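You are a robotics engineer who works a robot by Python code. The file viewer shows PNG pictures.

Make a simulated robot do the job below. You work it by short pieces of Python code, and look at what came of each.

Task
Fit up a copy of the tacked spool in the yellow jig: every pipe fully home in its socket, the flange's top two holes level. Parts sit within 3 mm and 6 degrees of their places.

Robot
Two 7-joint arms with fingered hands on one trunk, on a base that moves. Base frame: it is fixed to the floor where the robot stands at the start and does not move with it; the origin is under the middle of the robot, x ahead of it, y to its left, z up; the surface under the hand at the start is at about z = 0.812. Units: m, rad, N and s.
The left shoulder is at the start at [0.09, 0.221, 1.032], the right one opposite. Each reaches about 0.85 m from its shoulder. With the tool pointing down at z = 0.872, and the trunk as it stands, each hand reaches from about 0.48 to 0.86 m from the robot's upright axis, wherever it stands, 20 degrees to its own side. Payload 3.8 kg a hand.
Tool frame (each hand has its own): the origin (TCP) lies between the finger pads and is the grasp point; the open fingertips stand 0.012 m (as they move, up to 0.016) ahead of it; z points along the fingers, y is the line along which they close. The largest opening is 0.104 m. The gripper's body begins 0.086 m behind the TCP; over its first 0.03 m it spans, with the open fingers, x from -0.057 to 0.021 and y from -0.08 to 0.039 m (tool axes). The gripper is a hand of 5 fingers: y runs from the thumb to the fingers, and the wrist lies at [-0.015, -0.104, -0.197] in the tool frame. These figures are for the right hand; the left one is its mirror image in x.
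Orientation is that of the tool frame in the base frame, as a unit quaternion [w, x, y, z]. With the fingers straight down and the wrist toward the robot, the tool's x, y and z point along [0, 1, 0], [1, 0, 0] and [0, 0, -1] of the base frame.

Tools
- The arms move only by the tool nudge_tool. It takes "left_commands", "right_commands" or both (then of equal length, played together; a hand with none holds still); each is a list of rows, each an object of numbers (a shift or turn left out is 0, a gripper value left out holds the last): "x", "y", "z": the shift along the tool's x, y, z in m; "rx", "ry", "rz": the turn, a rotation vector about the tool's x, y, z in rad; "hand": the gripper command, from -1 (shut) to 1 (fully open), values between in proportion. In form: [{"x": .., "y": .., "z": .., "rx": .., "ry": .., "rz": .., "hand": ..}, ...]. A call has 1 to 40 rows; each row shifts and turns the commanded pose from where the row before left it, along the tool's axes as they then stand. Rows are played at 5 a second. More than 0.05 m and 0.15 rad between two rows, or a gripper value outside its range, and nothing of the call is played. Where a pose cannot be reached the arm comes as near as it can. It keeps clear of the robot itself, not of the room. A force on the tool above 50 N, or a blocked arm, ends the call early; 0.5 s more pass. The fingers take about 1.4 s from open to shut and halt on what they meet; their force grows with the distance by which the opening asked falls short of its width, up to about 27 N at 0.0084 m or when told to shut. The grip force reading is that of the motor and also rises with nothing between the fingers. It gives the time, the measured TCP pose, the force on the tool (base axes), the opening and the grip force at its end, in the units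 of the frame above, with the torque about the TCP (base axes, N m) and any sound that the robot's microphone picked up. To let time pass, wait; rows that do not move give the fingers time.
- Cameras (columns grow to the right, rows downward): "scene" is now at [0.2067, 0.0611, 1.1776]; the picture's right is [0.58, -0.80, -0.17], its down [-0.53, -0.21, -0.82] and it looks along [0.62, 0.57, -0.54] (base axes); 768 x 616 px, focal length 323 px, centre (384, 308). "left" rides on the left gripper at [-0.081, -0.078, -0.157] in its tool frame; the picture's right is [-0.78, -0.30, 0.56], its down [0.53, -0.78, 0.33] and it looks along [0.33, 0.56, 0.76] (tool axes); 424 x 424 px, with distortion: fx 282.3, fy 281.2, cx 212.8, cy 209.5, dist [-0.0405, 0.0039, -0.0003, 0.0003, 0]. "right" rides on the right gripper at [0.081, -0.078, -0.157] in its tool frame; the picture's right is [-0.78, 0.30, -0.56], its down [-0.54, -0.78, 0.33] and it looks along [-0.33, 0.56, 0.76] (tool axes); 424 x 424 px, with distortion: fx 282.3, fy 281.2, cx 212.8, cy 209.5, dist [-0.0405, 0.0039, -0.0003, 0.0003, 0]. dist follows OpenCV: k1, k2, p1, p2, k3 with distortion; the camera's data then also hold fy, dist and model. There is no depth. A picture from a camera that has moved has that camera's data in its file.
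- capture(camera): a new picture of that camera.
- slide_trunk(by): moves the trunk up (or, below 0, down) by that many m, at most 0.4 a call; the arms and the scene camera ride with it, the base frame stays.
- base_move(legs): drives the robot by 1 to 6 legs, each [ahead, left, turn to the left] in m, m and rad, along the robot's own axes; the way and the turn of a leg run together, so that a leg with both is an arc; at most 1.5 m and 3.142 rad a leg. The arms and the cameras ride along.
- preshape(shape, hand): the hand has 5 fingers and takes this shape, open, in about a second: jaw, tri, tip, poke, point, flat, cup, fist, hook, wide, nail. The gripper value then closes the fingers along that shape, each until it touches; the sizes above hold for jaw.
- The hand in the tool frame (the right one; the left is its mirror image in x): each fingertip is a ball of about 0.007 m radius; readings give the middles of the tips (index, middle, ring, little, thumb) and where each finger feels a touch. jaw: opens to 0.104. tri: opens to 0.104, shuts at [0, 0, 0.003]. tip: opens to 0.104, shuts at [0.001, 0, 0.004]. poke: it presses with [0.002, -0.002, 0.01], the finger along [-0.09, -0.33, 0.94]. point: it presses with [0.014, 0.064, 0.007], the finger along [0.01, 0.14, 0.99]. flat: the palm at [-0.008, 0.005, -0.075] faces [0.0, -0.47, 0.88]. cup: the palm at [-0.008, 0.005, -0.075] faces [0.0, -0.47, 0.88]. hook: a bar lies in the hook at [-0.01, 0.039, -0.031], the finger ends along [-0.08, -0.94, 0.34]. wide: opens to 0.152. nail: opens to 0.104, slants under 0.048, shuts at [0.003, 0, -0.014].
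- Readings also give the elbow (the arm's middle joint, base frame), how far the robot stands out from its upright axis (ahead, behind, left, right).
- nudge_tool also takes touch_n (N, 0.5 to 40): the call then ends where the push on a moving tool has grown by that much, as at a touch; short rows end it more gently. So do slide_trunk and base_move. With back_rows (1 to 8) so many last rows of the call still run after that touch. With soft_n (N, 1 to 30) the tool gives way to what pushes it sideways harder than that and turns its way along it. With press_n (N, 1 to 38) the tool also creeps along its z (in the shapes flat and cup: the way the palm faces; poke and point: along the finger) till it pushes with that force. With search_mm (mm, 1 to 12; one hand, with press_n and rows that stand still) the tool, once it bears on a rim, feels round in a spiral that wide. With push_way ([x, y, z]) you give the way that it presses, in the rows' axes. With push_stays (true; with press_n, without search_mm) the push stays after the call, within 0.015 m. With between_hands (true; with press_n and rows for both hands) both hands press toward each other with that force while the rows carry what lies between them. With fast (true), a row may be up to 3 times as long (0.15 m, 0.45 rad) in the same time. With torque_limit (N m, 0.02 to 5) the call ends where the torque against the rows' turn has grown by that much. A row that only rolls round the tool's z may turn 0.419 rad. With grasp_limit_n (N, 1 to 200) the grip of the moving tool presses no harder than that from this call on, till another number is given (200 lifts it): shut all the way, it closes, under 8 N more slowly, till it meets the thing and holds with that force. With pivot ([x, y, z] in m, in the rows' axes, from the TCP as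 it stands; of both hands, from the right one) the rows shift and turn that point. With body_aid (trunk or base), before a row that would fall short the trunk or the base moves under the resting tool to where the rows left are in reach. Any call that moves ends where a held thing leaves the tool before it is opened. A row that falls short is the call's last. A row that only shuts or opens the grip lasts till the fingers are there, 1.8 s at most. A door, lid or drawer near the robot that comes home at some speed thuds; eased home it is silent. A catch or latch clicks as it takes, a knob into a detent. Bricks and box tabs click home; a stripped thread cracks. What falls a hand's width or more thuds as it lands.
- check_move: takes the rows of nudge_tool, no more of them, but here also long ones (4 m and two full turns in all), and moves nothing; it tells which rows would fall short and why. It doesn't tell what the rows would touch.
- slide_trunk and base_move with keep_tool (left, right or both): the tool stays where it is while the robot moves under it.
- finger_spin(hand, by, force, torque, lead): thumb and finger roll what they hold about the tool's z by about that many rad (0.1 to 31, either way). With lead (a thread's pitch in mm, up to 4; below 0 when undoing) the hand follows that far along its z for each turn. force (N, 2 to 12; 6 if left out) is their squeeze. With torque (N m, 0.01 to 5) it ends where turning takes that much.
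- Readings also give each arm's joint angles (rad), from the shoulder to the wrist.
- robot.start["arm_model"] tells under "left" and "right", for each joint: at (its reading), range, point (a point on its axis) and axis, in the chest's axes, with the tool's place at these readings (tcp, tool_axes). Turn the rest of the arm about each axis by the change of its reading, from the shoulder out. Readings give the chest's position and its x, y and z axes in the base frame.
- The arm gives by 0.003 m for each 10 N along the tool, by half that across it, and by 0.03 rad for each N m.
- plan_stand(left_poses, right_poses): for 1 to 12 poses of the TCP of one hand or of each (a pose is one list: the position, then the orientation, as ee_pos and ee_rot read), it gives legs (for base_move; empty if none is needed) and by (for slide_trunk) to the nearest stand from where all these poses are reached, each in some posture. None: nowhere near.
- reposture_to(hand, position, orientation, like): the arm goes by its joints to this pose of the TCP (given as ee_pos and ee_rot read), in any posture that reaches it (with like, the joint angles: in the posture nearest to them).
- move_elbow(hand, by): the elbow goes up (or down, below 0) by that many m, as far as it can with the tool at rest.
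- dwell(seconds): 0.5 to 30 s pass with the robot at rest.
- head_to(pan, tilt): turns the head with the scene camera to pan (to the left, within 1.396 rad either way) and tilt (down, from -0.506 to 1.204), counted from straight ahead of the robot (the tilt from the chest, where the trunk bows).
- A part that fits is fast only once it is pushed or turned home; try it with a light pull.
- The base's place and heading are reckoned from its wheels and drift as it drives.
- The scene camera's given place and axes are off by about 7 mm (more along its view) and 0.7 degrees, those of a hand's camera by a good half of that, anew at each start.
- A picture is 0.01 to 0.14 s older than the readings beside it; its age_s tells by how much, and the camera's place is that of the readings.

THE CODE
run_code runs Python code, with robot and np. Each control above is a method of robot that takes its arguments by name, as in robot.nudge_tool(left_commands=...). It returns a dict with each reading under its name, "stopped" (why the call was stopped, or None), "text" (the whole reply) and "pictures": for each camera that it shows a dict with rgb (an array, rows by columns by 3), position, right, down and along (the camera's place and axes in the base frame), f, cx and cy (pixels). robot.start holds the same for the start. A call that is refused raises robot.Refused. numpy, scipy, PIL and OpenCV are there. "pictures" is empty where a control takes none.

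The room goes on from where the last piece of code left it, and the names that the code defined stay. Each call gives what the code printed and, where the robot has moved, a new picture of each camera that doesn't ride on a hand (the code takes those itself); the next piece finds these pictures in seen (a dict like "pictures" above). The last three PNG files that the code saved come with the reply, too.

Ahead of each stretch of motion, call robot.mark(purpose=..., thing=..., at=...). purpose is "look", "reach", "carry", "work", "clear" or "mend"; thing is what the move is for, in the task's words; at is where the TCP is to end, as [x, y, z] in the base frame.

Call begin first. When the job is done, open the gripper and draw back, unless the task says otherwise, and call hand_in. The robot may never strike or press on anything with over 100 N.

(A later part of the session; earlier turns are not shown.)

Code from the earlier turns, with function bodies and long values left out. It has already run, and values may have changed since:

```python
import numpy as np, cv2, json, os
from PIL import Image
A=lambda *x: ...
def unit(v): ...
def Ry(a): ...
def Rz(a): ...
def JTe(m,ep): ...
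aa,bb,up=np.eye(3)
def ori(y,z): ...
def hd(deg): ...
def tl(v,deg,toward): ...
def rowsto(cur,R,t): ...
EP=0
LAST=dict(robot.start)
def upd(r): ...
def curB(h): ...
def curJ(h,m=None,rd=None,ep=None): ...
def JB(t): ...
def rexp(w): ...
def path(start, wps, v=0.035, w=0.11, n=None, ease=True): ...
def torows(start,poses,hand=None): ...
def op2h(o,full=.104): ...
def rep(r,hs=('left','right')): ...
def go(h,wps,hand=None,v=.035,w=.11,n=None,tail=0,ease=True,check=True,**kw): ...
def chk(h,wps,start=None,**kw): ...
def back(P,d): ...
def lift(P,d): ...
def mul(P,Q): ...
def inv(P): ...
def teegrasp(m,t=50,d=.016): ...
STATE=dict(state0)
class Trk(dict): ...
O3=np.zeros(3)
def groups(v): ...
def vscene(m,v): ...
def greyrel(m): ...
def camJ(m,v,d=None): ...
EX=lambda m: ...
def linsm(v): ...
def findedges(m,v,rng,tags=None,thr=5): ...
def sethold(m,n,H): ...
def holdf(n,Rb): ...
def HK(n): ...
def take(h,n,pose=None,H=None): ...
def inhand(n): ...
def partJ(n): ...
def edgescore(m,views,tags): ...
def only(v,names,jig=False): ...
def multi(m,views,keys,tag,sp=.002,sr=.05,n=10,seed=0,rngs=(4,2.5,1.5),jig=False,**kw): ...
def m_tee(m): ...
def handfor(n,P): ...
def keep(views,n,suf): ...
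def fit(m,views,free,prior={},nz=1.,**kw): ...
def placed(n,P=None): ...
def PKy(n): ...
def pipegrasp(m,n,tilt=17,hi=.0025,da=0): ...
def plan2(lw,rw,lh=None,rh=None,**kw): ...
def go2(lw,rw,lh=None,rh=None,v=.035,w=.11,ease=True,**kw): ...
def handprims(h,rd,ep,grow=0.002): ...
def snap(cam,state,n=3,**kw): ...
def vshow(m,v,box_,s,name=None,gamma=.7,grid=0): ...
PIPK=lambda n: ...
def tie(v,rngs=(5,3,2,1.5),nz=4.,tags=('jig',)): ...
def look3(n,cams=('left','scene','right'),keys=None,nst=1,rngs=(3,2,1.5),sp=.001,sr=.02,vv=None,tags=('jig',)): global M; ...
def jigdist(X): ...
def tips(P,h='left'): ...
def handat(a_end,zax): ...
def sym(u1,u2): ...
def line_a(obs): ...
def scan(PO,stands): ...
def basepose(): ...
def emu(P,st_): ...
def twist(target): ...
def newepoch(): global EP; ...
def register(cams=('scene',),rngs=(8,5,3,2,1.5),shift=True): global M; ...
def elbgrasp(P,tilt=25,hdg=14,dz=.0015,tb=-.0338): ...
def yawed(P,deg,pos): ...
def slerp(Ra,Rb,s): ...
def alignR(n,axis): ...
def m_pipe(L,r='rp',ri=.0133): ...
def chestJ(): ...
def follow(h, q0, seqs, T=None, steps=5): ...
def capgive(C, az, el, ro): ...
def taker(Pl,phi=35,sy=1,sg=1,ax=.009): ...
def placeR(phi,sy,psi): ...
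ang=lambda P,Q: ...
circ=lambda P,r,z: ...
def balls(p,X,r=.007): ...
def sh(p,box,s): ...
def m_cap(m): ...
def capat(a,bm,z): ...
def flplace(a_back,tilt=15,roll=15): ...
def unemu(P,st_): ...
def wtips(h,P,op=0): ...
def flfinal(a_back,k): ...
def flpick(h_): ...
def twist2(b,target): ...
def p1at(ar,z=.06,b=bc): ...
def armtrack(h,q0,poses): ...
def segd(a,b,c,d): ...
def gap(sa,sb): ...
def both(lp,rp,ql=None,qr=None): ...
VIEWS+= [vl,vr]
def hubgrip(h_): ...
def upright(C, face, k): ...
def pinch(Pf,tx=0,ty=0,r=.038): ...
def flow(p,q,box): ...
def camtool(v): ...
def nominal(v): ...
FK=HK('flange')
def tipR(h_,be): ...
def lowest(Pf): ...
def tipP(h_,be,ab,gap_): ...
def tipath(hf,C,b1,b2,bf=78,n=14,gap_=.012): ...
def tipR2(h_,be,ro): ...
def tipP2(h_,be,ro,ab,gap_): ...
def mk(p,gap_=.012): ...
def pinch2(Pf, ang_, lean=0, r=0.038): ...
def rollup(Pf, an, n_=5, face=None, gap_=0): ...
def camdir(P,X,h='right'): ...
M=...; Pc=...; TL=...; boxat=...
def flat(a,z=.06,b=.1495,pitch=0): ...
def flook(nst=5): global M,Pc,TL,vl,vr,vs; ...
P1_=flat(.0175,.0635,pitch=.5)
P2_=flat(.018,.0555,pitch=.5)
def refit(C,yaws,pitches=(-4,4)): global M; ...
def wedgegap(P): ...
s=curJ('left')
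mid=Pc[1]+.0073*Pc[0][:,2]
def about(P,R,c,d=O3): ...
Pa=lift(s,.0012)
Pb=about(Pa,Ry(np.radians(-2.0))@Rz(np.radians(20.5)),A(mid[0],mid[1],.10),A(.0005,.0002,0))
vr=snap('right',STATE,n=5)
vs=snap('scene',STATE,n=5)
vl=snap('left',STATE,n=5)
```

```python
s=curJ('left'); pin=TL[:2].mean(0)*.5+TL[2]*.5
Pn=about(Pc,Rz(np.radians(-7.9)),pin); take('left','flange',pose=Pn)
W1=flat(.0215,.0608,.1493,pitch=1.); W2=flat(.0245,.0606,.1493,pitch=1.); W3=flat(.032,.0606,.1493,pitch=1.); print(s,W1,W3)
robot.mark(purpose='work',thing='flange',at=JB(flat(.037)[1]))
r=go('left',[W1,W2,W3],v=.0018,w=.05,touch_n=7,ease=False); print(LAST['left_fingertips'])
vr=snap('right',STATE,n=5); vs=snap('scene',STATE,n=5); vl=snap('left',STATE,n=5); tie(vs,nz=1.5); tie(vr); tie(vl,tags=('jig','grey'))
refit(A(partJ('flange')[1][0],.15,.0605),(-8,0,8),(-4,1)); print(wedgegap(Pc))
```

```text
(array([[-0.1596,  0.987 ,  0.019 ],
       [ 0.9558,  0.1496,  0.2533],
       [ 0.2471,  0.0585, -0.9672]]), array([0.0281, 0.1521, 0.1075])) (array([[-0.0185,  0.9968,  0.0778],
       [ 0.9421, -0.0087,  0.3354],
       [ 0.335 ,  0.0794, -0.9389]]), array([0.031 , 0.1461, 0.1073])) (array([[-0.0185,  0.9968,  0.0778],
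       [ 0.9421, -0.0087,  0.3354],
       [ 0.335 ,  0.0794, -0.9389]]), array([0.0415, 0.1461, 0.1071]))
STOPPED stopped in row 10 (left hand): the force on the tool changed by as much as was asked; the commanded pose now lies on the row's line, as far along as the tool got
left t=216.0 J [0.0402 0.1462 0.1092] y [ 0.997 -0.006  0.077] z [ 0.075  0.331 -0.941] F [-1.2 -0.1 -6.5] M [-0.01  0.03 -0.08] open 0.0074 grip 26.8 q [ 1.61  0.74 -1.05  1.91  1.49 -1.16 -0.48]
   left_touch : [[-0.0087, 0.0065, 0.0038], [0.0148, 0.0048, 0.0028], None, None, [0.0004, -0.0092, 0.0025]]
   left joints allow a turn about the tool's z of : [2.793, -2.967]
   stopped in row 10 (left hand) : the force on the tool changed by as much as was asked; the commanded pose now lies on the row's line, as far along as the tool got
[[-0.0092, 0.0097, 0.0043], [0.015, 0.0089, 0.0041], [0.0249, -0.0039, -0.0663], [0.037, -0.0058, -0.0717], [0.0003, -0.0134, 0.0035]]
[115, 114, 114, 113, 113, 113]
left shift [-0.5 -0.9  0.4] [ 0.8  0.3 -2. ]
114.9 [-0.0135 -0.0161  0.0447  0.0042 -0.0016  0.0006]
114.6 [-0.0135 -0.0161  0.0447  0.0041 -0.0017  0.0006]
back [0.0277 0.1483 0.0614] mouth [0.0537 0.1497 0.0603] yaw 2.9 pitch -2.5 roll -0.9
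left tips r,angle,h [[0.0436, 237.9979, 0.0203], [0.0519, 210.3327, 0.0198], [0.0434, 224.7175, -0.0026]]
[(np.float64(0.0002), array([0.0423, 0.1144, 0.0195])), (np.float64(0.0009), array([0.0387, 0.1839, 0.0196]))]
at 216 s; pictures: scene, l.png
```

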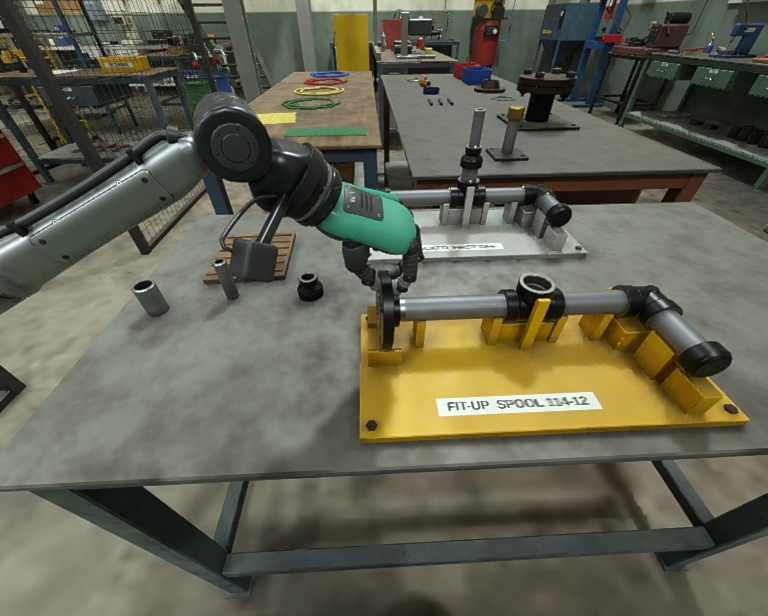

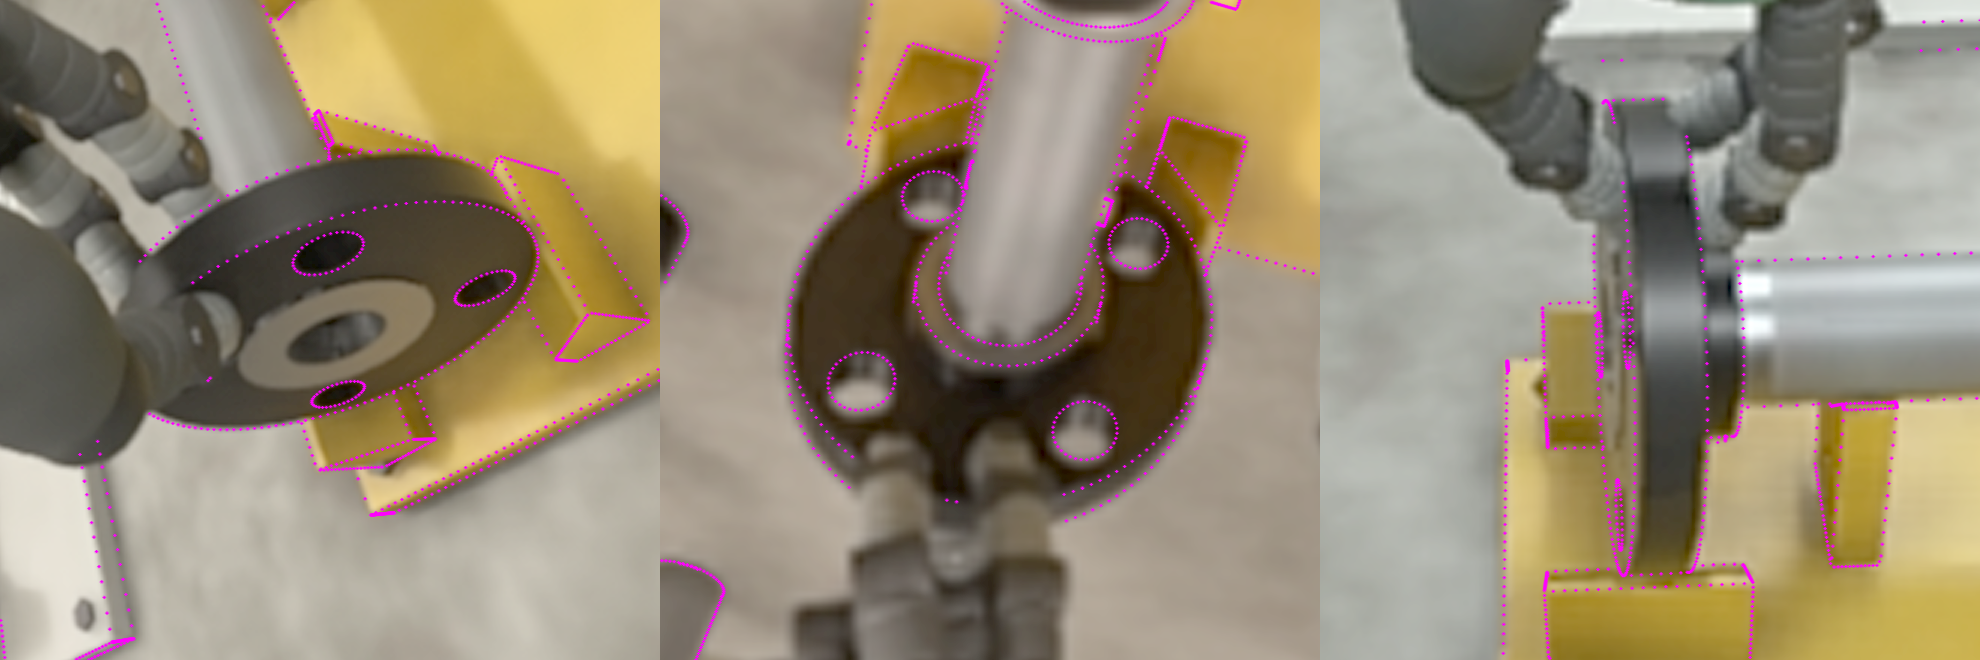

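```python
placed('flange',(Pc[0],Pc[1]-.0008*up))
def handpts(P,op,sx=-1):
    # rough points of a three-finger hand with radii (right hand's axes, mirrored for the left)
    w=op/2+.0075; L=[]
    for x in(.008,-.008): L+=[(x,w,.004,.0075),(x,w*.7+.018,-.009,.008),(x,w*.35+.036,-.031,.0095),(x,.033,-.075,.011)]
    L+=[(0,-w,.003,.008),(0,-w*.7-.012,-.012,.009),(0,-w*.35-.022,-.047,.012),(0,-.025,-.09,.018)]
    for x in(-.026,-.04): L+=[(x,.018,-.035,.01),(x,-.003,-.045,.009),(x,.033,-.075,.011)]
    L+=[(x,y,z,.003) for x in(-.058,.024) for y,z in((.039,-.086),(-.04,-.1),(-.08,-.116))]+[(-.015,-.104,-.197,.05),(-.015,-.07,-.14,.042),(.081,-.078,-.157,.035)]
    L=np.array(L); X=L[:,:3]*A(sx,1,1); return X@P[0].T+P[1],L[:,3]
def cyld(X,c,n,h,r):
    d=X-c; z=d@n; rr=np.linalg.norm(d-np.outer(z,n),axis=1); return np.hypot(np.maximum(0,rr-r),np.maximum(0,np.maximum(-z,z-h)))
def clear(P,op):
    X,r=handpts(P,op); F=partJ('flange'); return dict(fl=(cyld(X,F[1],F[0][:,2],.0146,.054)-r).min().round(4),jig=(jigdist(X)-r).min().round(4),tab=(X[:,2]+.012-r).min().round(4))
y_=tl(bb,12,up); RPU=ori(y_,tl(aa,27,np.cross(y_,aa)))
tipI=A(-.0065,.007,.004)
def pushat(a): return RPU,A(a-.007,.1495,.042)-RPU@tipI
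s=curJ('left')
w1=(s[0],s[1]+A(-.001,-.003,.027)); w2=(slerp(s[0],RPU,.42),A(-.012,.143,.128)); w3=(slerp(s[0],RPU,.85),A(-.016,.141,.075)); w4=pushat(.012)
ps=path(s,[w1,w2,w3,w4],v=.025,w=.11); print(len(ps))
ops=np.interp(np.arange(len(ps)),[0,4,len(ps)-5],[.028,.028,0])
for P,o in zip(ps,ops): print(P[1],round(o,3),clear(P,o))
print(clear(pushat(.037),0))
m,q,tr,e=follow('left',np.array(LAST['left_joint angles']),[[s,w1,w2,w3,w4,pushat(.04)]],steps=5); print(m,q,tr,e)
chk('left',[w1,w2,w3,w4,pushat(.04)])
```

```text
20
[0.0399 0.1453 0.1175] 0.028 {'fl': np.float64(0.0034), 'jig': np.float64(0.0525), 'tab': np.float64(0.1171)}
[0.0385 0.1432 0.1362] 0.028 {'fl': np.float64(0.0135), 'jig': np.float64(0.0711), 'tab': np.float64(0.1356)}
[0.0282 0.1431 0.1354] 0.028 {'fl': np.float64(0.0127), 'jig': np.float64(0.0689), 'tab': np.float64(0.1335)}
[0.0195 0.1431 0.1346] 0.028 {'fl': np.float64(0.0124), 'jig': np.float64(0.0716), 'tab': np.float64(0.1314)}
[0.0114 0.1431 0.1336] 0.028 {'fl': np.float64(0.0126), 'jig': np.float64(0.0741), 'tab': np.float64(0.1293)}
[0.004  0.1431 0.1326] 0.025 {'fl': np.float64(0.013), 'jig': np.float64(0.0743), 'tab': np.float64(0.1277)}
[-0.0027  0.1431  0.1314] 0.023 {'fl': np.float64(0.0158), 'jig': np.float64(0.0739), 'tab': np.float64(0.1261)}
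[-0.0082  0.143   0.1301] 0.02 {'fl': np.float64(0.0196), 'jig': np.float64(0.0722), 'tab': np.float64(0.1247)}
[-0.0117  0.143   0.1284] 0.018 {'fl': np.float64(0.0226), 'jig': np.float64(0.0726), 'tab': np.float64(0.123)}
[-0.0128  0.1429  0.1256] 0.015 {'fl': np.float64(0.0234), 'jig': np.float64(0.0706), 'tab': np.float64(0.1206)}
[-0.0137  0.1426  0.1211] 0.013 {'fl': np.float64(0.0235), 'jig': np.float64(0.0696), 'tab': np.float64(0.1165)}
[-0.0144  0.1423  0.1151] 0.01 {'fl': np.float64(0.0237), 'jig': np.float64(0.0717), 'tab': np.float64(0.1112)}
[-0.015   0.1419  0.1079] 0.008 {'fl': np.float64(0.0249), 'jig': np.float64(0.0667), 'tab': np.float64(0.1048)}
[-0.0155  0.1415  0.0997] 0.005 {'fl': np.float64(0.0262), 'jig': np.float64(0.0607), 'tab': np.float64(0.0974)}
[-0.0158  0.1412  0.0907] 0.003 {'fl': np.float64(0.0272), 'jig': np.float64(0.0536), 'tab': np.float64(0.0893)}
[-0.016   0.141   0.0808] 0.0 {'fl': np.float64(0.0279), 'jig': np.float64(0.0462), 'tab': np.float64(0.0799)}
[-0.0152  0.1411  0.0698] 0.0 {'fl': np.float64(0.0273), 'jig': np.float64(0.0373), 'tab': np.float64(0.0663)}
[-0.0094  0.1421  0.0547] 0.0 {'fl': np.float64(0.0215), 'jig': np.float64(0.0261), 'tab': np.float64(0.0465)}
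[-0.0036  0.1431  0.0419] 0.0 {'fl': np.float64(0.0158), 'jig': np.float64(0.0229), 'tab': np.float64(0.0299)}
[-0.0015  0.1435  0.0367] 0.0 {'fl': np.float64(0.0137), 'jig': np.float64(0.0192), 'tab': np.float64(0.0231)}
{'fl': np.float64(-0.0075), 'jig': np.float64(0.0129), 'tab': np.float64(0.0231)}
[0.3249] [[ 0.5917  0.8636 -0.5674  2.1788  0.6921 -0.4834  1.3335]] [2.103] [0.0289]
21 every row is in reach
left fingertips at the last pose, as now bent (base frame): [[0.504, 0.326, 0.854], [0.504, 0.337, 0.833], [0.466, 0.395, 0.852], [0.463, 0.405, 0.844], [0.482, 0.324, 0.842]]
at 216 s; pictures: scene
```

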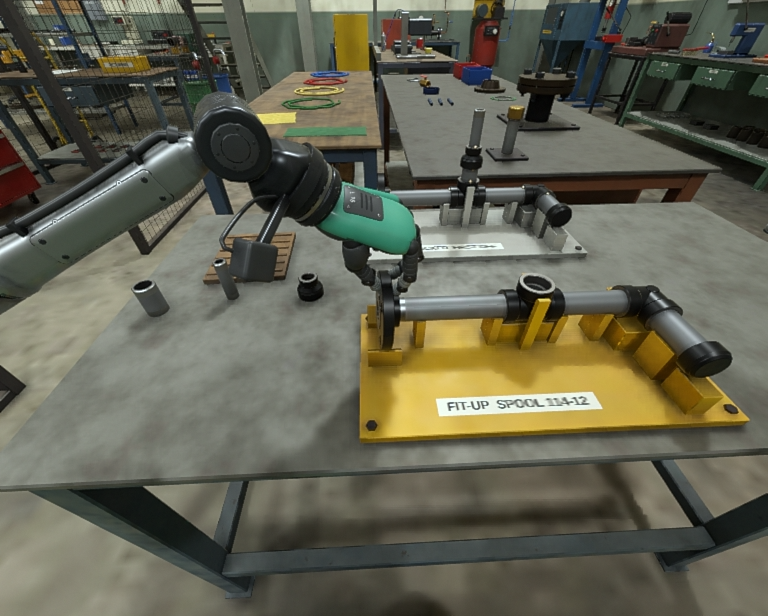

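```python
RPU=ori(y_,tl(aa,32,np.cross(y_,aa)))
s=curJ('left')
w1=(s[0],s[1]+A(-.001,-.003,.029)); w2=(slerp(s[0],RPU,.42),A(-.012,.143,.13)); w3=(slerp(s[0],RPU,.85),A(-.016,.141,.075)); w4=pushat(.014)
ps=path(s,[w1],v=.012,ease=False)+path(w1,[w2,w3,w4],v=.025,w=.125); print(len(ps))
ops=np.interp(np.arange(len(ps)),[0,6,len(ps)-5],[.028,.028,0])
rows=torows(s,ps)
for x,o in zip(rows,ops): x['hand']=op2h(o)
rows=[dict(hand=op2h(.028))]+rows
c=robot.check_move(left_commands=rows); print(c['text'].split('\n')[0])
if 'short' not in c['text']:
    robot.mark(purpose='reach',thing='flange',at=JB(pushat(.028)[1]))
    r=upd(robot.nudge_tool(left_commands=rows)); rep(r,('left',)); print(LAST['left_fingertips']); print('elbow',(np.array(LAST['left_elbow'])-JTe(M,EP)[1])@JTe(M,EP)[0])
    def flook2(nst=3):
        global M,vl,vs,vr,Pc
        vr=snap('right',STATE,n=5); vs=snap('scene',STATE,n=5); vl=snap('left',STATE,n=5); tie(vs,nz=1.5); tie(vr); tie(vl,tags=('jig','grey'))
        print('left shift',np.round(1000*(camJ(M,vl)['position']-camJ(M,dict(vl,nz=0))['position']),1),np.round(vl['nz'][3:]*1000,1))
        M=multi(M,[vl,vs,vr],PKy('flange'),'flange',n=nst,sp=.001,sr=.02,jig=True,rngs=(6,4,2.5,1.5)); Pc=partJ('flange'); t_=Pc[0]@hd(225); n=Pc[0][:,2]
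        print('back',Pc[1],'mouth',Pc[1]+.026*n,'yaw %.1f pitch %.1f roll %.1f'%(np.degrees(n[1]),np.degrees(n[2]),np.degrees(t_[1])))
        Image.fromarray(np.hstack([vshow(M,vl,boxat(vl,Pc[1],110),3,gamma=.55),vshow(M,vr,boxat(vr,Pc[1],44),7.5,gamma=.55),vshow(M,vs,boxat(vs,Pc[1]+A(.01,0,0),55),6,gamma=.55)])).save('l.png')
    flook2()
```

```text
20
every row is in reach
left t=222.3 J [-0.0012  0.143   0.0341] y [0.003 0.978 0.208] z [ 0.852  0.106 -0.513] F [0.  0.1 0.2] M [-0.02 -0.    0.  ] open 0.0 grip 27.4 q [ 0.73  1.07 -0.71  2.22  0.63 -0.43  1.52]
   left joints allow a turn about the tool's z of : [6.109, -2.269]
[[-0.0091, 0.003, 0.004], [0.0102, 0.001, 0.002], [0.0246, -0.0051, -0.0648], [0.0375, -0.0042, -0.0692], [0.0004, 0.001, 0.0013]]
elbow [-0.4374 -0.1811  0.0816]
left shift [-2.1  0.7  0.3] [ 0.9  1.5 -1.2]
132.2 [ 0.0287  0.1492  0.0602  0.0014 -0.0348 -0.0404]
132.2 [ 0.0287  0.1492  0.0602  0.0017 -0.0348 -0.0405]
132.1 [ 0.0287  0.1492  0.0602  0.0019 -0.0348 -0.0405]
back [0.0287 0.1492 0.0602] mouth [0.0547 0.1494 0.06  ] yaw 0.6 pitch -0.5 roll -1.0
at 229 s; pictures: scene, l.png
```

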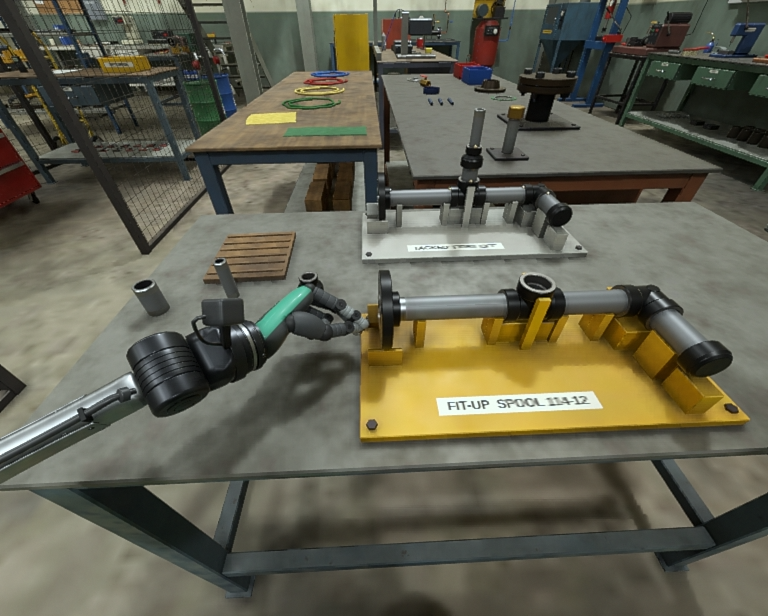

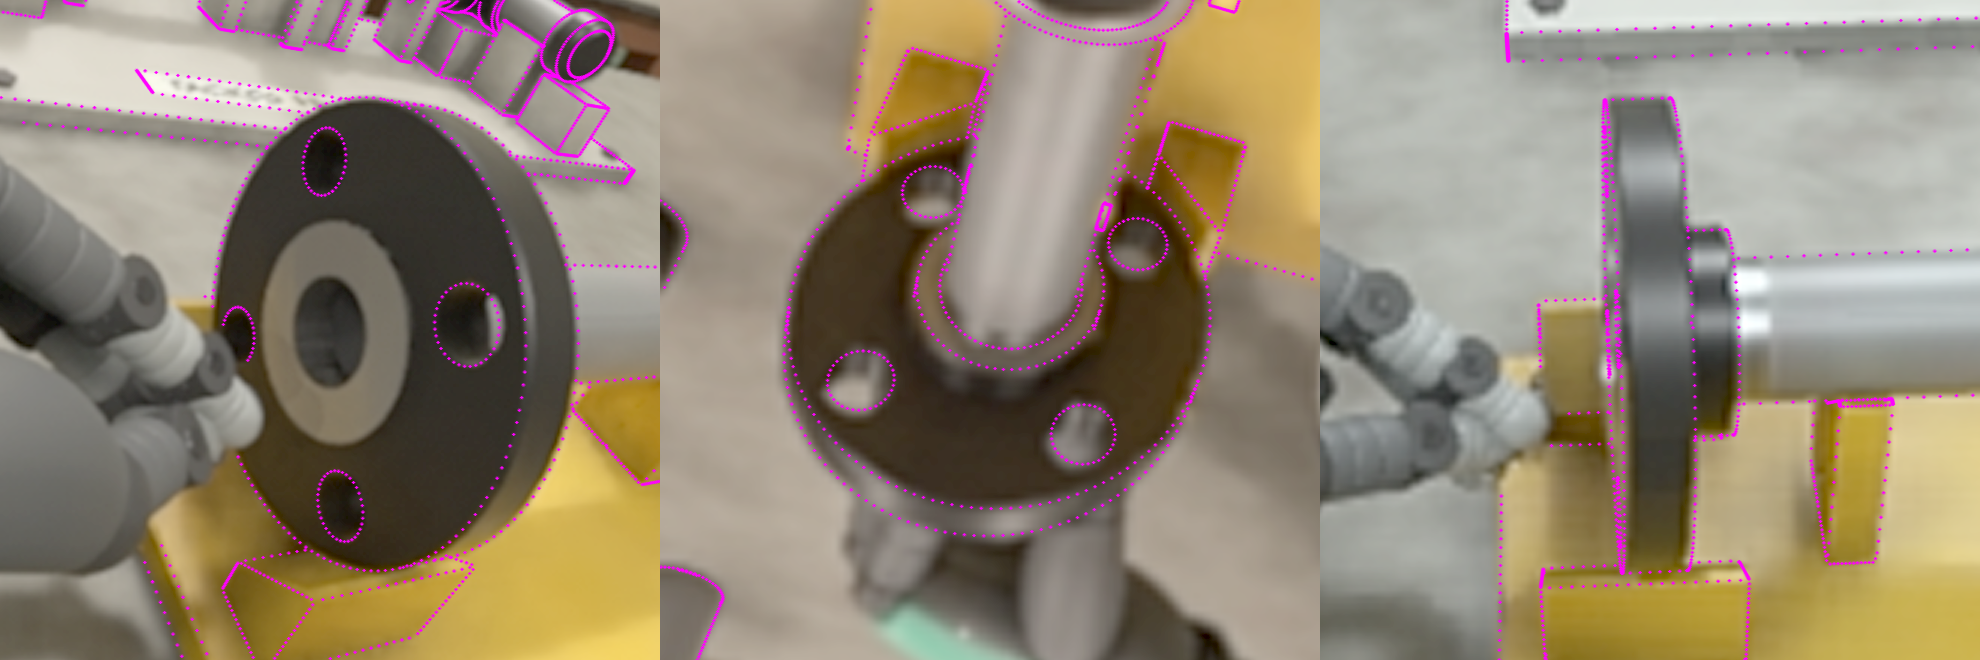

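```python
s=curJ('left')
robot.mark(purpose='work',thing='flange',at=JB(s[1]+A(.027,.004,.002)))
ps=path(s,[(s[0],s[1]+A(.012,.004,.002))],v=.004,ease=False); ps+=path(ps[-1],[(s[0],s[1]+A(.038,.004,.002))],v=.002,ease=False)
rows=torows(s,ps); r=upd(robot.nudge_tool(left_commands=rows,touch_n=16)); rep(r,('left',)); print(LAST['left_fingertips'])
M['flangeP_hx']=min(.0375,.0287+max(0,curJ('left')[1][0]-s[1][0]-.0175))
flook2(4)
```

```text
STOPPED stopped in row 16 (left hand): the force on the tool changed by as much as was asked; the commanded pose now lies on the row's line, as far along as the tool got
left t=232.6 J [0.0234 0.1494 0.0374] y [0.005 0.977 0.211] z [ 0.852  0.107 -0.513] F [-6.5 -0.1  0.9] M [-0.02 -0.05 -0.03] open 0.0 grip 27.4 q [ 0.76  0.96 -0.73  2.18  0.59 -0.51  1.51]
   left joints allow a turn about the tool's z of : [6.109, -2.269]
   stopped in row 16 (left hand) : the force on the tool changed by as much as was asked; the commanded pose now lies on the row's line, as far along as the tool got
[[-0.0086, -0.0002, 0.0037], [0.0093, -0.0003, 0.0025], [0.0246, -0.0051, -0.0648], [0.0375, -0.0042, -0.0692], [0.0007, 0.0018, 0.0003]]
left shift [-1.8 -0.1  0.6] [-1.2  2.1 -1.4]
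125.8 [ 0.0387  0.1494  0.0601 -0.0145 -0.0532 -0.061 ]
125.4 [ 0.0387  0.1494  0.0602 -0.0162 -0.0534 -0.0611]
125.0 [ 0.0387  0.1494  0.0601 -0.0148 -0.0532 -0.061 ]
125.0 [ 0.0387  0.1494  0.0601 -0.0149 -0.0532 -0.061 ]
back [0.0387 0.1494 0.0601] mouth [0.0647 0.1491 0.0604] yaw -0.6 pitch 0.5 roll -0.1
at 235 s; pictures: scene, l.png
```

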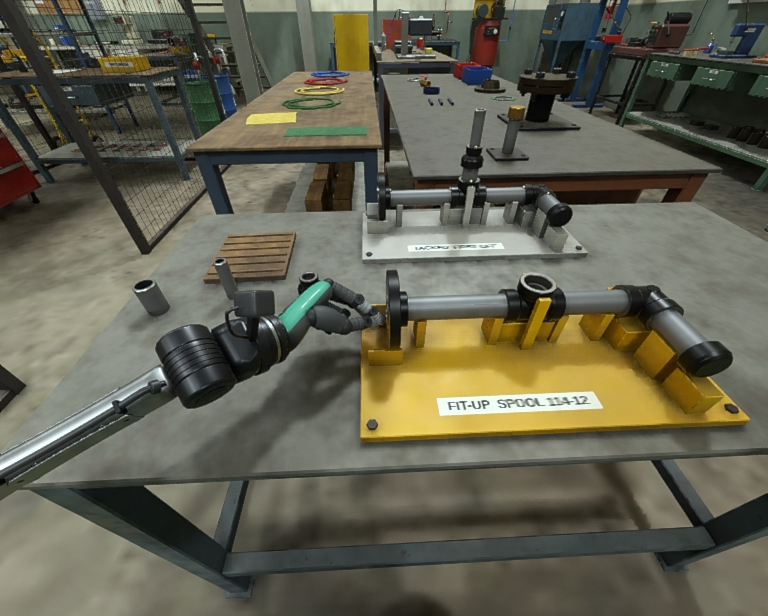

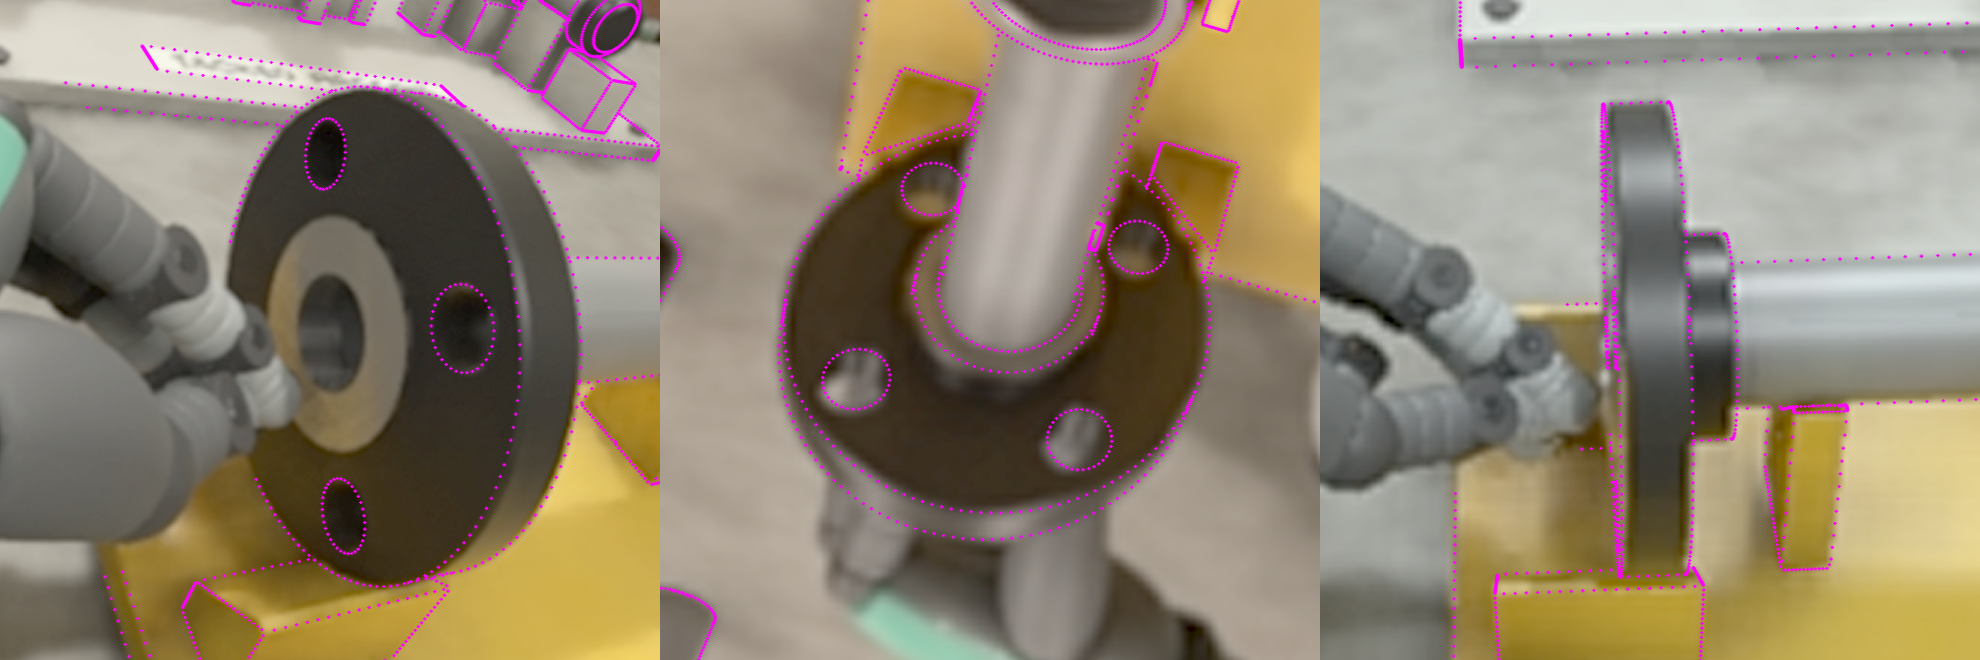

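```python
VIEWS+=[vl,vs,vr]
s=curJ('left'); G4=(ori(hd(85),-up),A(M['p4_a'],M['p4_b'],.0345))
robot.mark(purpose='clear',thing='flange',at=JB(s[1]+A(-.03,0,.012)))
wc=(s[0],s[1]+A(-.028,0,.012))
r=go('left',[wc],hand=(-1,op2h(.02)),v=.015,ease=False)
robot.mark(purpose='reach',thing='short nipple for the tee branch',at=JB(G4[1]))
s=curJ('left'); wps=[(slerp(s[0],G4[0],.35),A(-.09,.165,.105)),(slerp(s[0],G4[0],.9),A(-.30,.225,.115)),lift(G4,.04)]
m,q,tr,e=follow('left',np.array(LAST['left_joint angles']),[[s]+wps+[G4]],steps=5); print(m,q,e)
def clear2(P,op,skip=()):
    X,r=handpts(P,op); out={}
    for n,h_,r_ in(('p4',.0533,.0167),('p5',.0745,.0107),('red',.039,.0225)):
        if STATE[n] is None and n not in skip: out[n]=(cyld(X,A(M[n+'_a'],M[n+'_b'],-.012),up,h_,r_)-r).min().round(3)
    return out
print([min(clear2(P,.055).values()) for P in path(s,wps)])
r=go('left',wps,hand=(op2h(.02),op2h(.054)))
vl=nominal(snap('left',STATE,n=5)); vs=snap('scene',STATE); tie(vs,tags=('jig','grey'),nz=1.5)
Mx=multi(M,[vl],['p4_a','p4_b'],'p4',n=4,sp=.001,jig=True); My=multi(Mx,[vl,vs],['p4_a','p4_b','zt','L4'],'p4',n=3,sp=.001,jig=True)
Image.fromarray(np.hstack([vshow(Mx,vl,(120,150,340,370),4),vshow(Mx,vs,(90,230,200,340),8)])).save('l.png')
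```

```text
left t=235.8 J [-0.0019  0.1474  0.0481] y [0.003 0.978 0.208] z [ 0.852  0.106 -0.513] F [-0.  -0.4  0.1] M [-0.01  0.    0.01] open 0.0159 grip 0.0 q [ 0.76  1.07 -0.7   2.22  0.69 -0.46  1.5 ]
   left joints allow a turn about the tool's z of : [6.283, -2.269]
[0.2835] [[ 1.3539  1.2948 -0.9197  1.6349  1.2545 -1.1166  0.3174]] [0.1098]
[np.float64(0.076), np.float64(0.082), np.float64(0.085), np.float64(0.086), np.float64(0.087), np.float64(0.09), np.float64(0.075), np.float64(0.057), np.float64(0.05), np.float64(0.052), np.float64(0.063), np.float64(0.049), np.float64(0.032), np.float64(0.027)]
left t=239.0 J [-0.3464  0.2492  0.0759] y [0.086 0.996 0.002] z [ 0.003  0.002 -1.   ] F [ 0.3 -0.3  0.1] M [-0.03  0.02  0.  ] open 0.0533 grip 0.0 q [ 1.3   1.24 -0.72  1.62  1.23 -1.26  0.28]
   left joints allow a turn about the tool's z of : [1.571, -2.443]
45.8 [-0.3457  0.2488]
45.8 [-0.3457  0.2488]
45.8 [-0.3457  0.2488]
45.8 [-0.3457  0.2488]
85.4 [-0.3453  0.2484 -0.0114  0.0549]
85.4 [-0.3453  0.2484 -0.0114  0.0549]
85.4 [-0.3453  0.2484 -0.0114  0.0549]
at 239 s; pictures: scene, l.png
```

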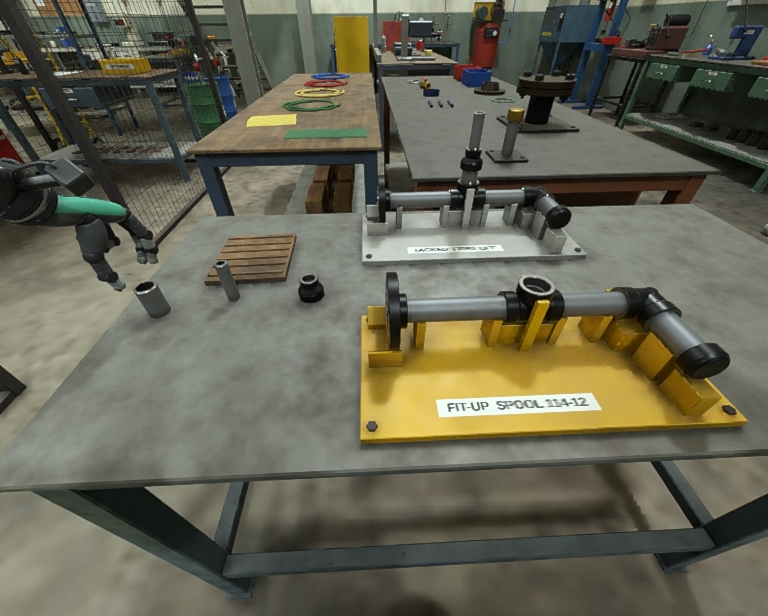

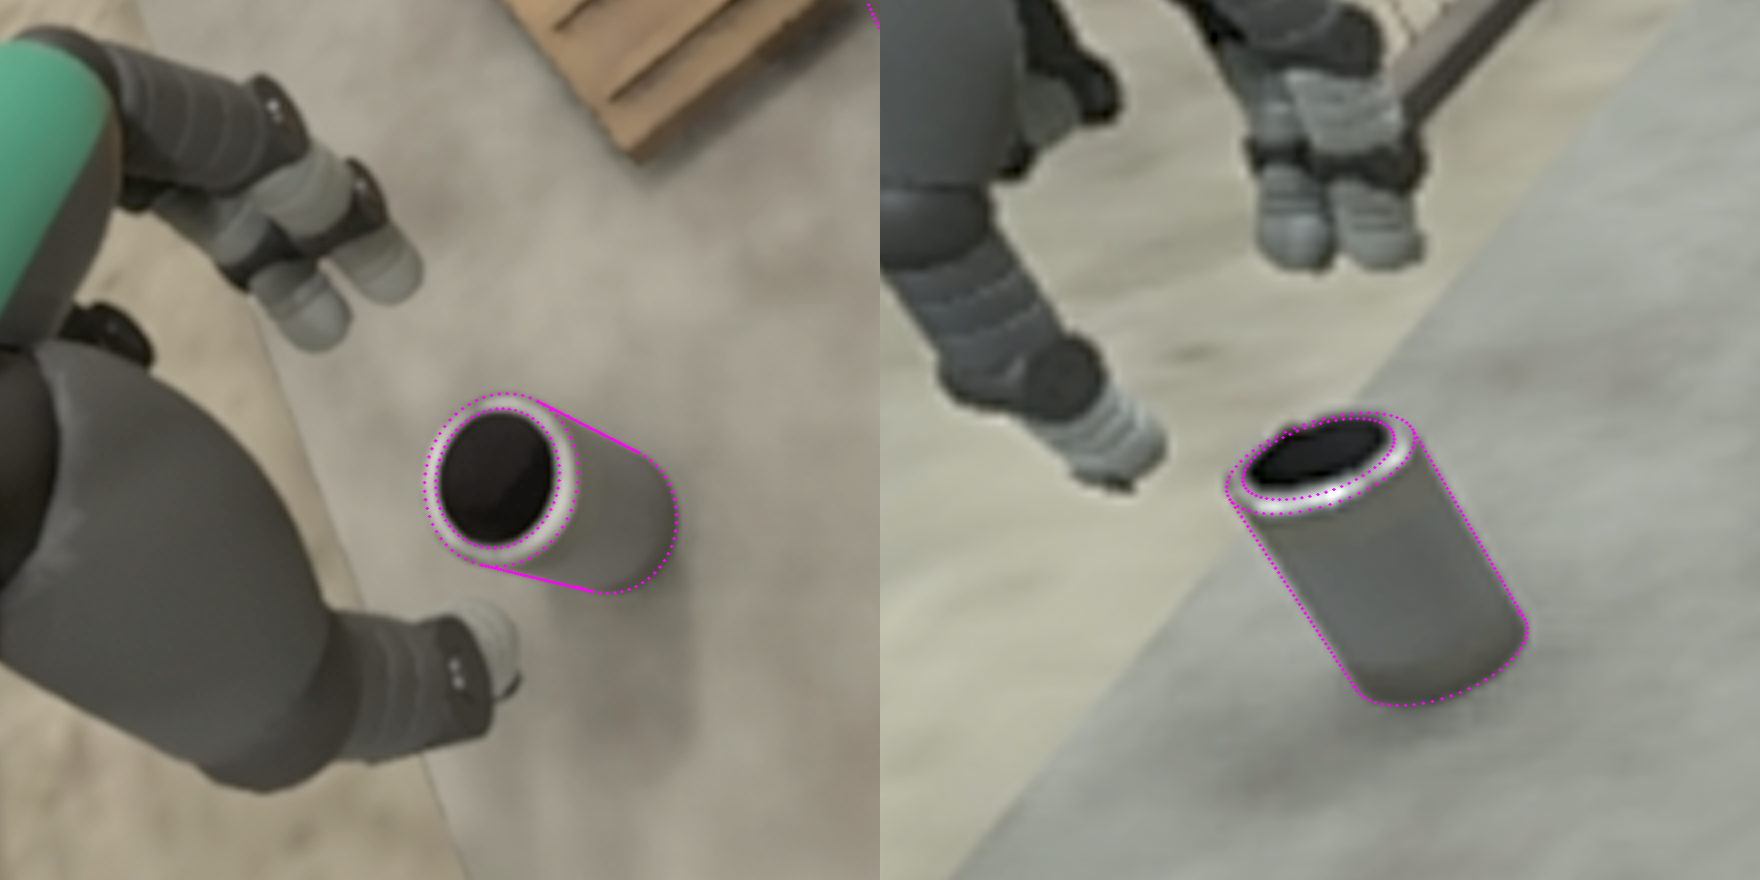

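```python
M['p4_a'],M['p4_b'],M['L4']=-.3456,.2487,.0547; M['zt']=-.0114
G4=(G4[0],A(M['p4_a'],M['p4_b'],.0335))
s=curJ('left'); rows=torows(s,path(s,[G4],v=.012),op2h(.052))+[dict(hand=-1.),dict(x=0.)]
r=upd(robot.nudge_tool(left_commands=rows,grasp_limit_n=18)); rep(r,('left',)); print(LAST['left_fingertips'])
take('left','p4'); print(inhand('p4'))
vl=nominal(snap('left',STATE,n=5)); vs=snap('scene',STATE); tie(vs,tags=('jig','grey'),nz=1.5)
K4=['p4_hx','p4_hy','p4_hrx','p4_hry']
Mx=multi(M,[vl],K4,'p4',n=3,sp=.001,sr=.01,jig=True)
Image.fromarray(np.hstack([vshow(Mx,vl,(120,150,340,370),4),vshow(Mx,vs,(90,230,200,340),8)])).save('l.png')
T_=partJ('tee'); TS=T_[1]+M['lf']*T_[0][:,2]; print('tee mouth',TS)
```

```text
left t=242.6 J [-0.345   0.2494  0.0331] y [0.086 0.996 0.002] z [ 0.003  0.002 -1.   ] F [-0.5  0.6  0.4] M [ 0.03 -0.02  0.  ] open 0.0257 grip 17.7 q [ 1.21  1.26 -0.74  1.64  1.21 -1.15  0.3 ]
   left_mean force : [0.11, -0.04, -0.21]
   left_touch : [[-0.007, 0.0159, 0.0043], [0.0068, 0.0153, 0.003], None, None, [-0.0011, -0.016, 0.0033]]
   right_mean force : [0.1, -0.19, 0.07]
   left joints allow a turn about the tool's z of : [1.571, -2.618]
[[-0.0075, 0.0205, 0.003], [0.0106, 0.0188, 0.0024], [0.0237, -0.0073, -0.0614], [0.0355, -0.0082, -0.0671], [0.0001, -0.0208, 0.0034]]
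(array([[-0.9963,  0.0861, -0.0031],
       [ 0.0861,  0.9963,  0.0025],
       [ 0.0033,  0.0022, -1.    ]]), array([ 0.0006, -0.0008,  0.0171]))
38.4 [ 0.0002 -0.0007  0.0141  0.0037]
38.4 [ 0.0002 -0.0007  0.0141  0.0037]
38.4 [ 0.0002 -0.0007  0.0141  0.0037]
tee mouth [0.235  0.1499 0.0985]
at 243 s; pictures: scene, l.png
```

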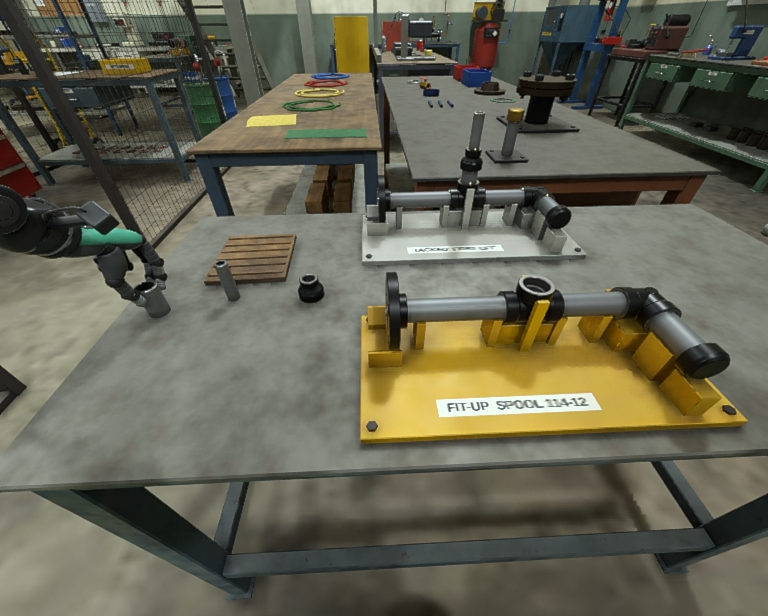

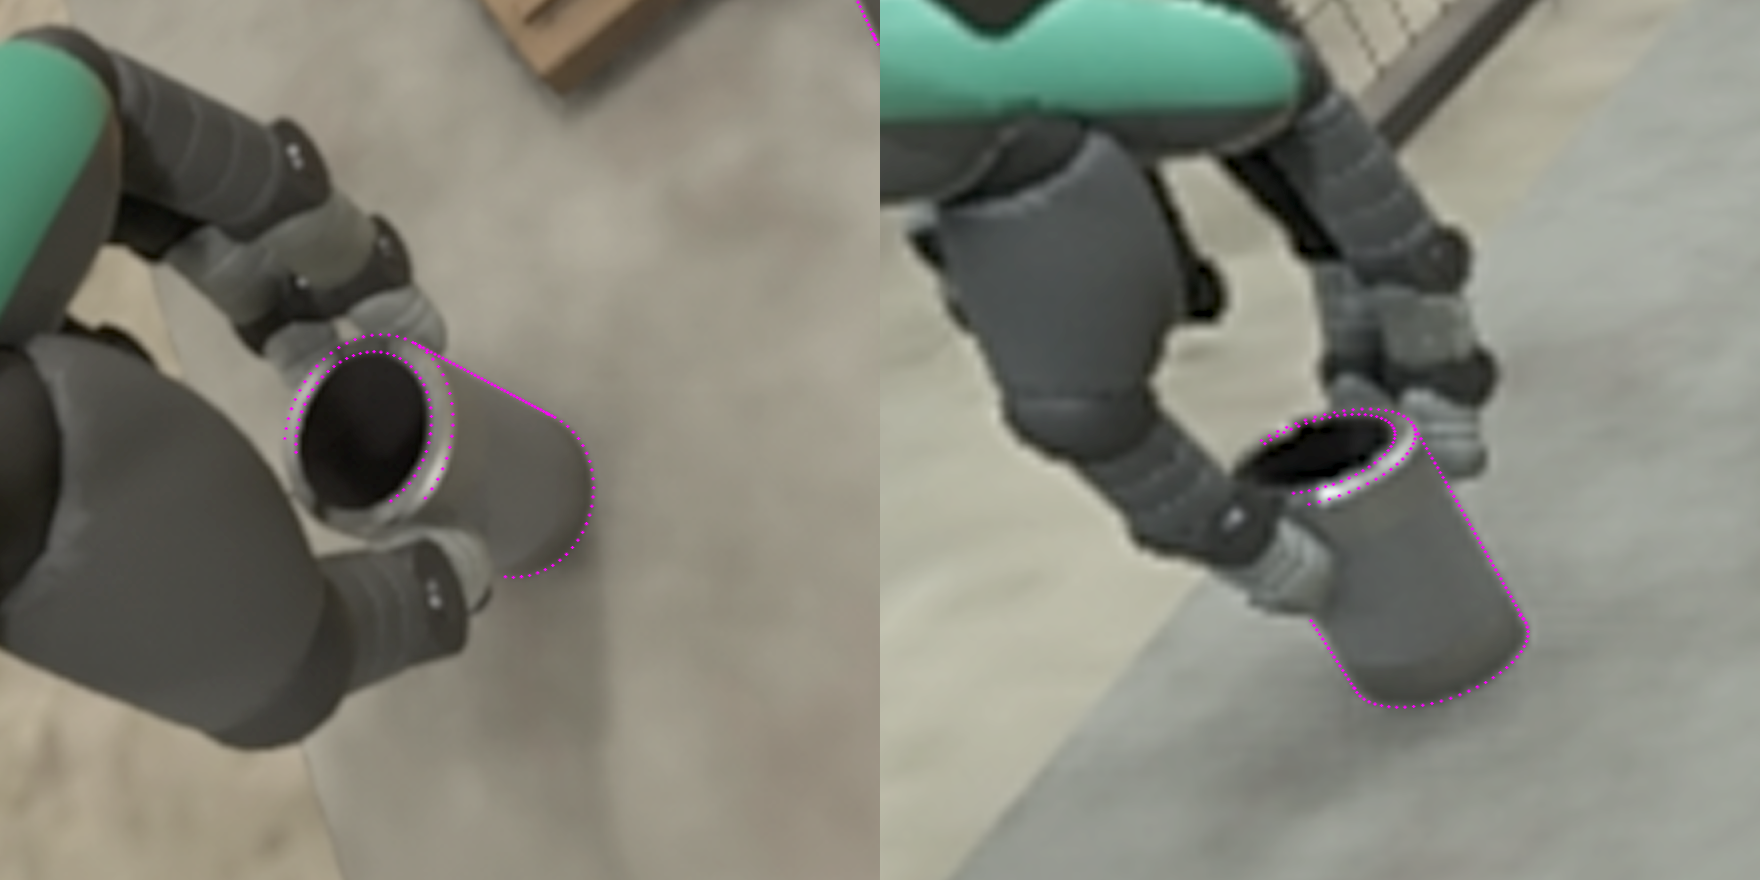

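```python
M=Mx; s=curJ('left'); RS=ori(hd(55),-up)
def vat(n,X,off):
    # hand pose that holds part n upright with its point 'off' along its axis at X
    H=inhand(n); R=RS@H[0]; z=R[:,2]; w=np.cross(z,up); R=rexp(unit(w)*np.arcsin(min(1,np.linalg.norm(w))))@R if np.linalg.norm(w)>1e-6 else R
    return handfor(n,(R,np.asarray(X)-off*up))
Hv=vat('p4',TS+.011*up,-M['L4']/2); print(Hv)
robot.mark(purpose='carry',thing='short nipple for the tee branch',at=JB(Hv[1]-.024*up))
r=go('left',[lift(s,.04),(slerp(s[0],Hv[0],.2),A(-.26,.225,.15)),(slerp(s[0],Hv[0],.7),A(.04,.19,.19)),(Hv[0],Hv[1]+A(-.03,.005,.022)),Hv],v=.038)
def slook(n,keys,base,bkeys=None,nst=3,X=None):
    global M,vl,vs,vr
    vr=snap('right',STATE,n=5); vs=snap('scene',STATE,n=5); vl=snap('left',STATE,n=5); tie(vs,nz=1.5); tie(vr); tie(vl,tags=('jig','grey'))
    print('left shift',np.round(1000*(camJ(M,vl)['position']-camJ(M,dict(vl,nz=0))['position']),1),np.round(vl['nz'][3:]*1000,1))
    if base: M=multi(M,[vl,vs,vr],bkeys or PKy(base),base,n=1,jig=True,rngs=(3,2,1.5)); P=partJ(base); print(base,P[1],P[0][:,2])
    M=multi(M,[vl,vs,vr],keys,n,n=nst,sp=.001,sr=.015,jig=True); P=partJ(n); print(n,P[1],P[0][:,2])
    X=P[1]-.02*up if X is None else X
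    Image.fromarray(np.hstack([vshow(M,vl,boxat(vl,X,82),4,gamma=.55),vshow(M,vr,boxat(vr,X,41),8,gamma=.55),vshow(M,vs,boxat(vs,X,41),8,gamma=.55)])).save('l.png')
K4=['p4_hx','p4_hy','p4_hz','p4_hrx','p4_hry']
slook('p4',K4,'tee'); P=partJ('p4'); T_=partJ('tee'); TS=T_[1]+M['lf']*T_[0][:,2]; print('low end',P[1]-M['L4']/2*P[0][:,2],'mouth',TS)
```

```text
(array([[-0.8191,  0.5735,  0.0151],
       [ 0.5736,  0.8191,  0.0096],
       [-0.0069,  0.0166, -0.9998]]), array([0.2354, 0.1501, 0.154 ]))
left t=247.5 J [0.2341 0.1486 0.1493] y [0.576 0.817 0.013] z [ 0.01   0.009 -1.   ] F [ 0.   0.3 -0.9] M [0.   0.01 0.  ] open 0.0248 grip 17.9 q [ 1.85 -0.02 -1.17  1.34  1.   -1.48  0.75]
   left_touch : [[-0.0078, 0.0143, 0.004], [0.0065, 0.0143, 0.004], None, None, [-0.0011, -0.0168, 0.0032]]
   left joints allow a turn about the tool's z of : [1.396, -1.047]
left shift [-1.1 -0.1  1.1] [ 0.   0.4 -1.4]
141.6 [0.2349 0.15   0.0605 0.0021 0.013  0.0304]
tee [0.2349 0.15   0.0605] [ 0.0117 -0.005   0.9999]
93.0 [-0.0021 -0.0011  0.0169 -0.003  -0.0021]
93.0 [-0.0021 -0.0011  0.0169 -0.003  -0.0021]
93.0 [-0.0021 -0.0011  0.0169 -0.0029 -0.0021]
p4 [0.2354 0.1467 0.1324] [-0.009  -0.0105  0.9999]
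low end [0.2357 0.1469 0.105 ] mouth [0.2353 0.1498 0.0991]
at 248 s; pictures: scene, l.png
```

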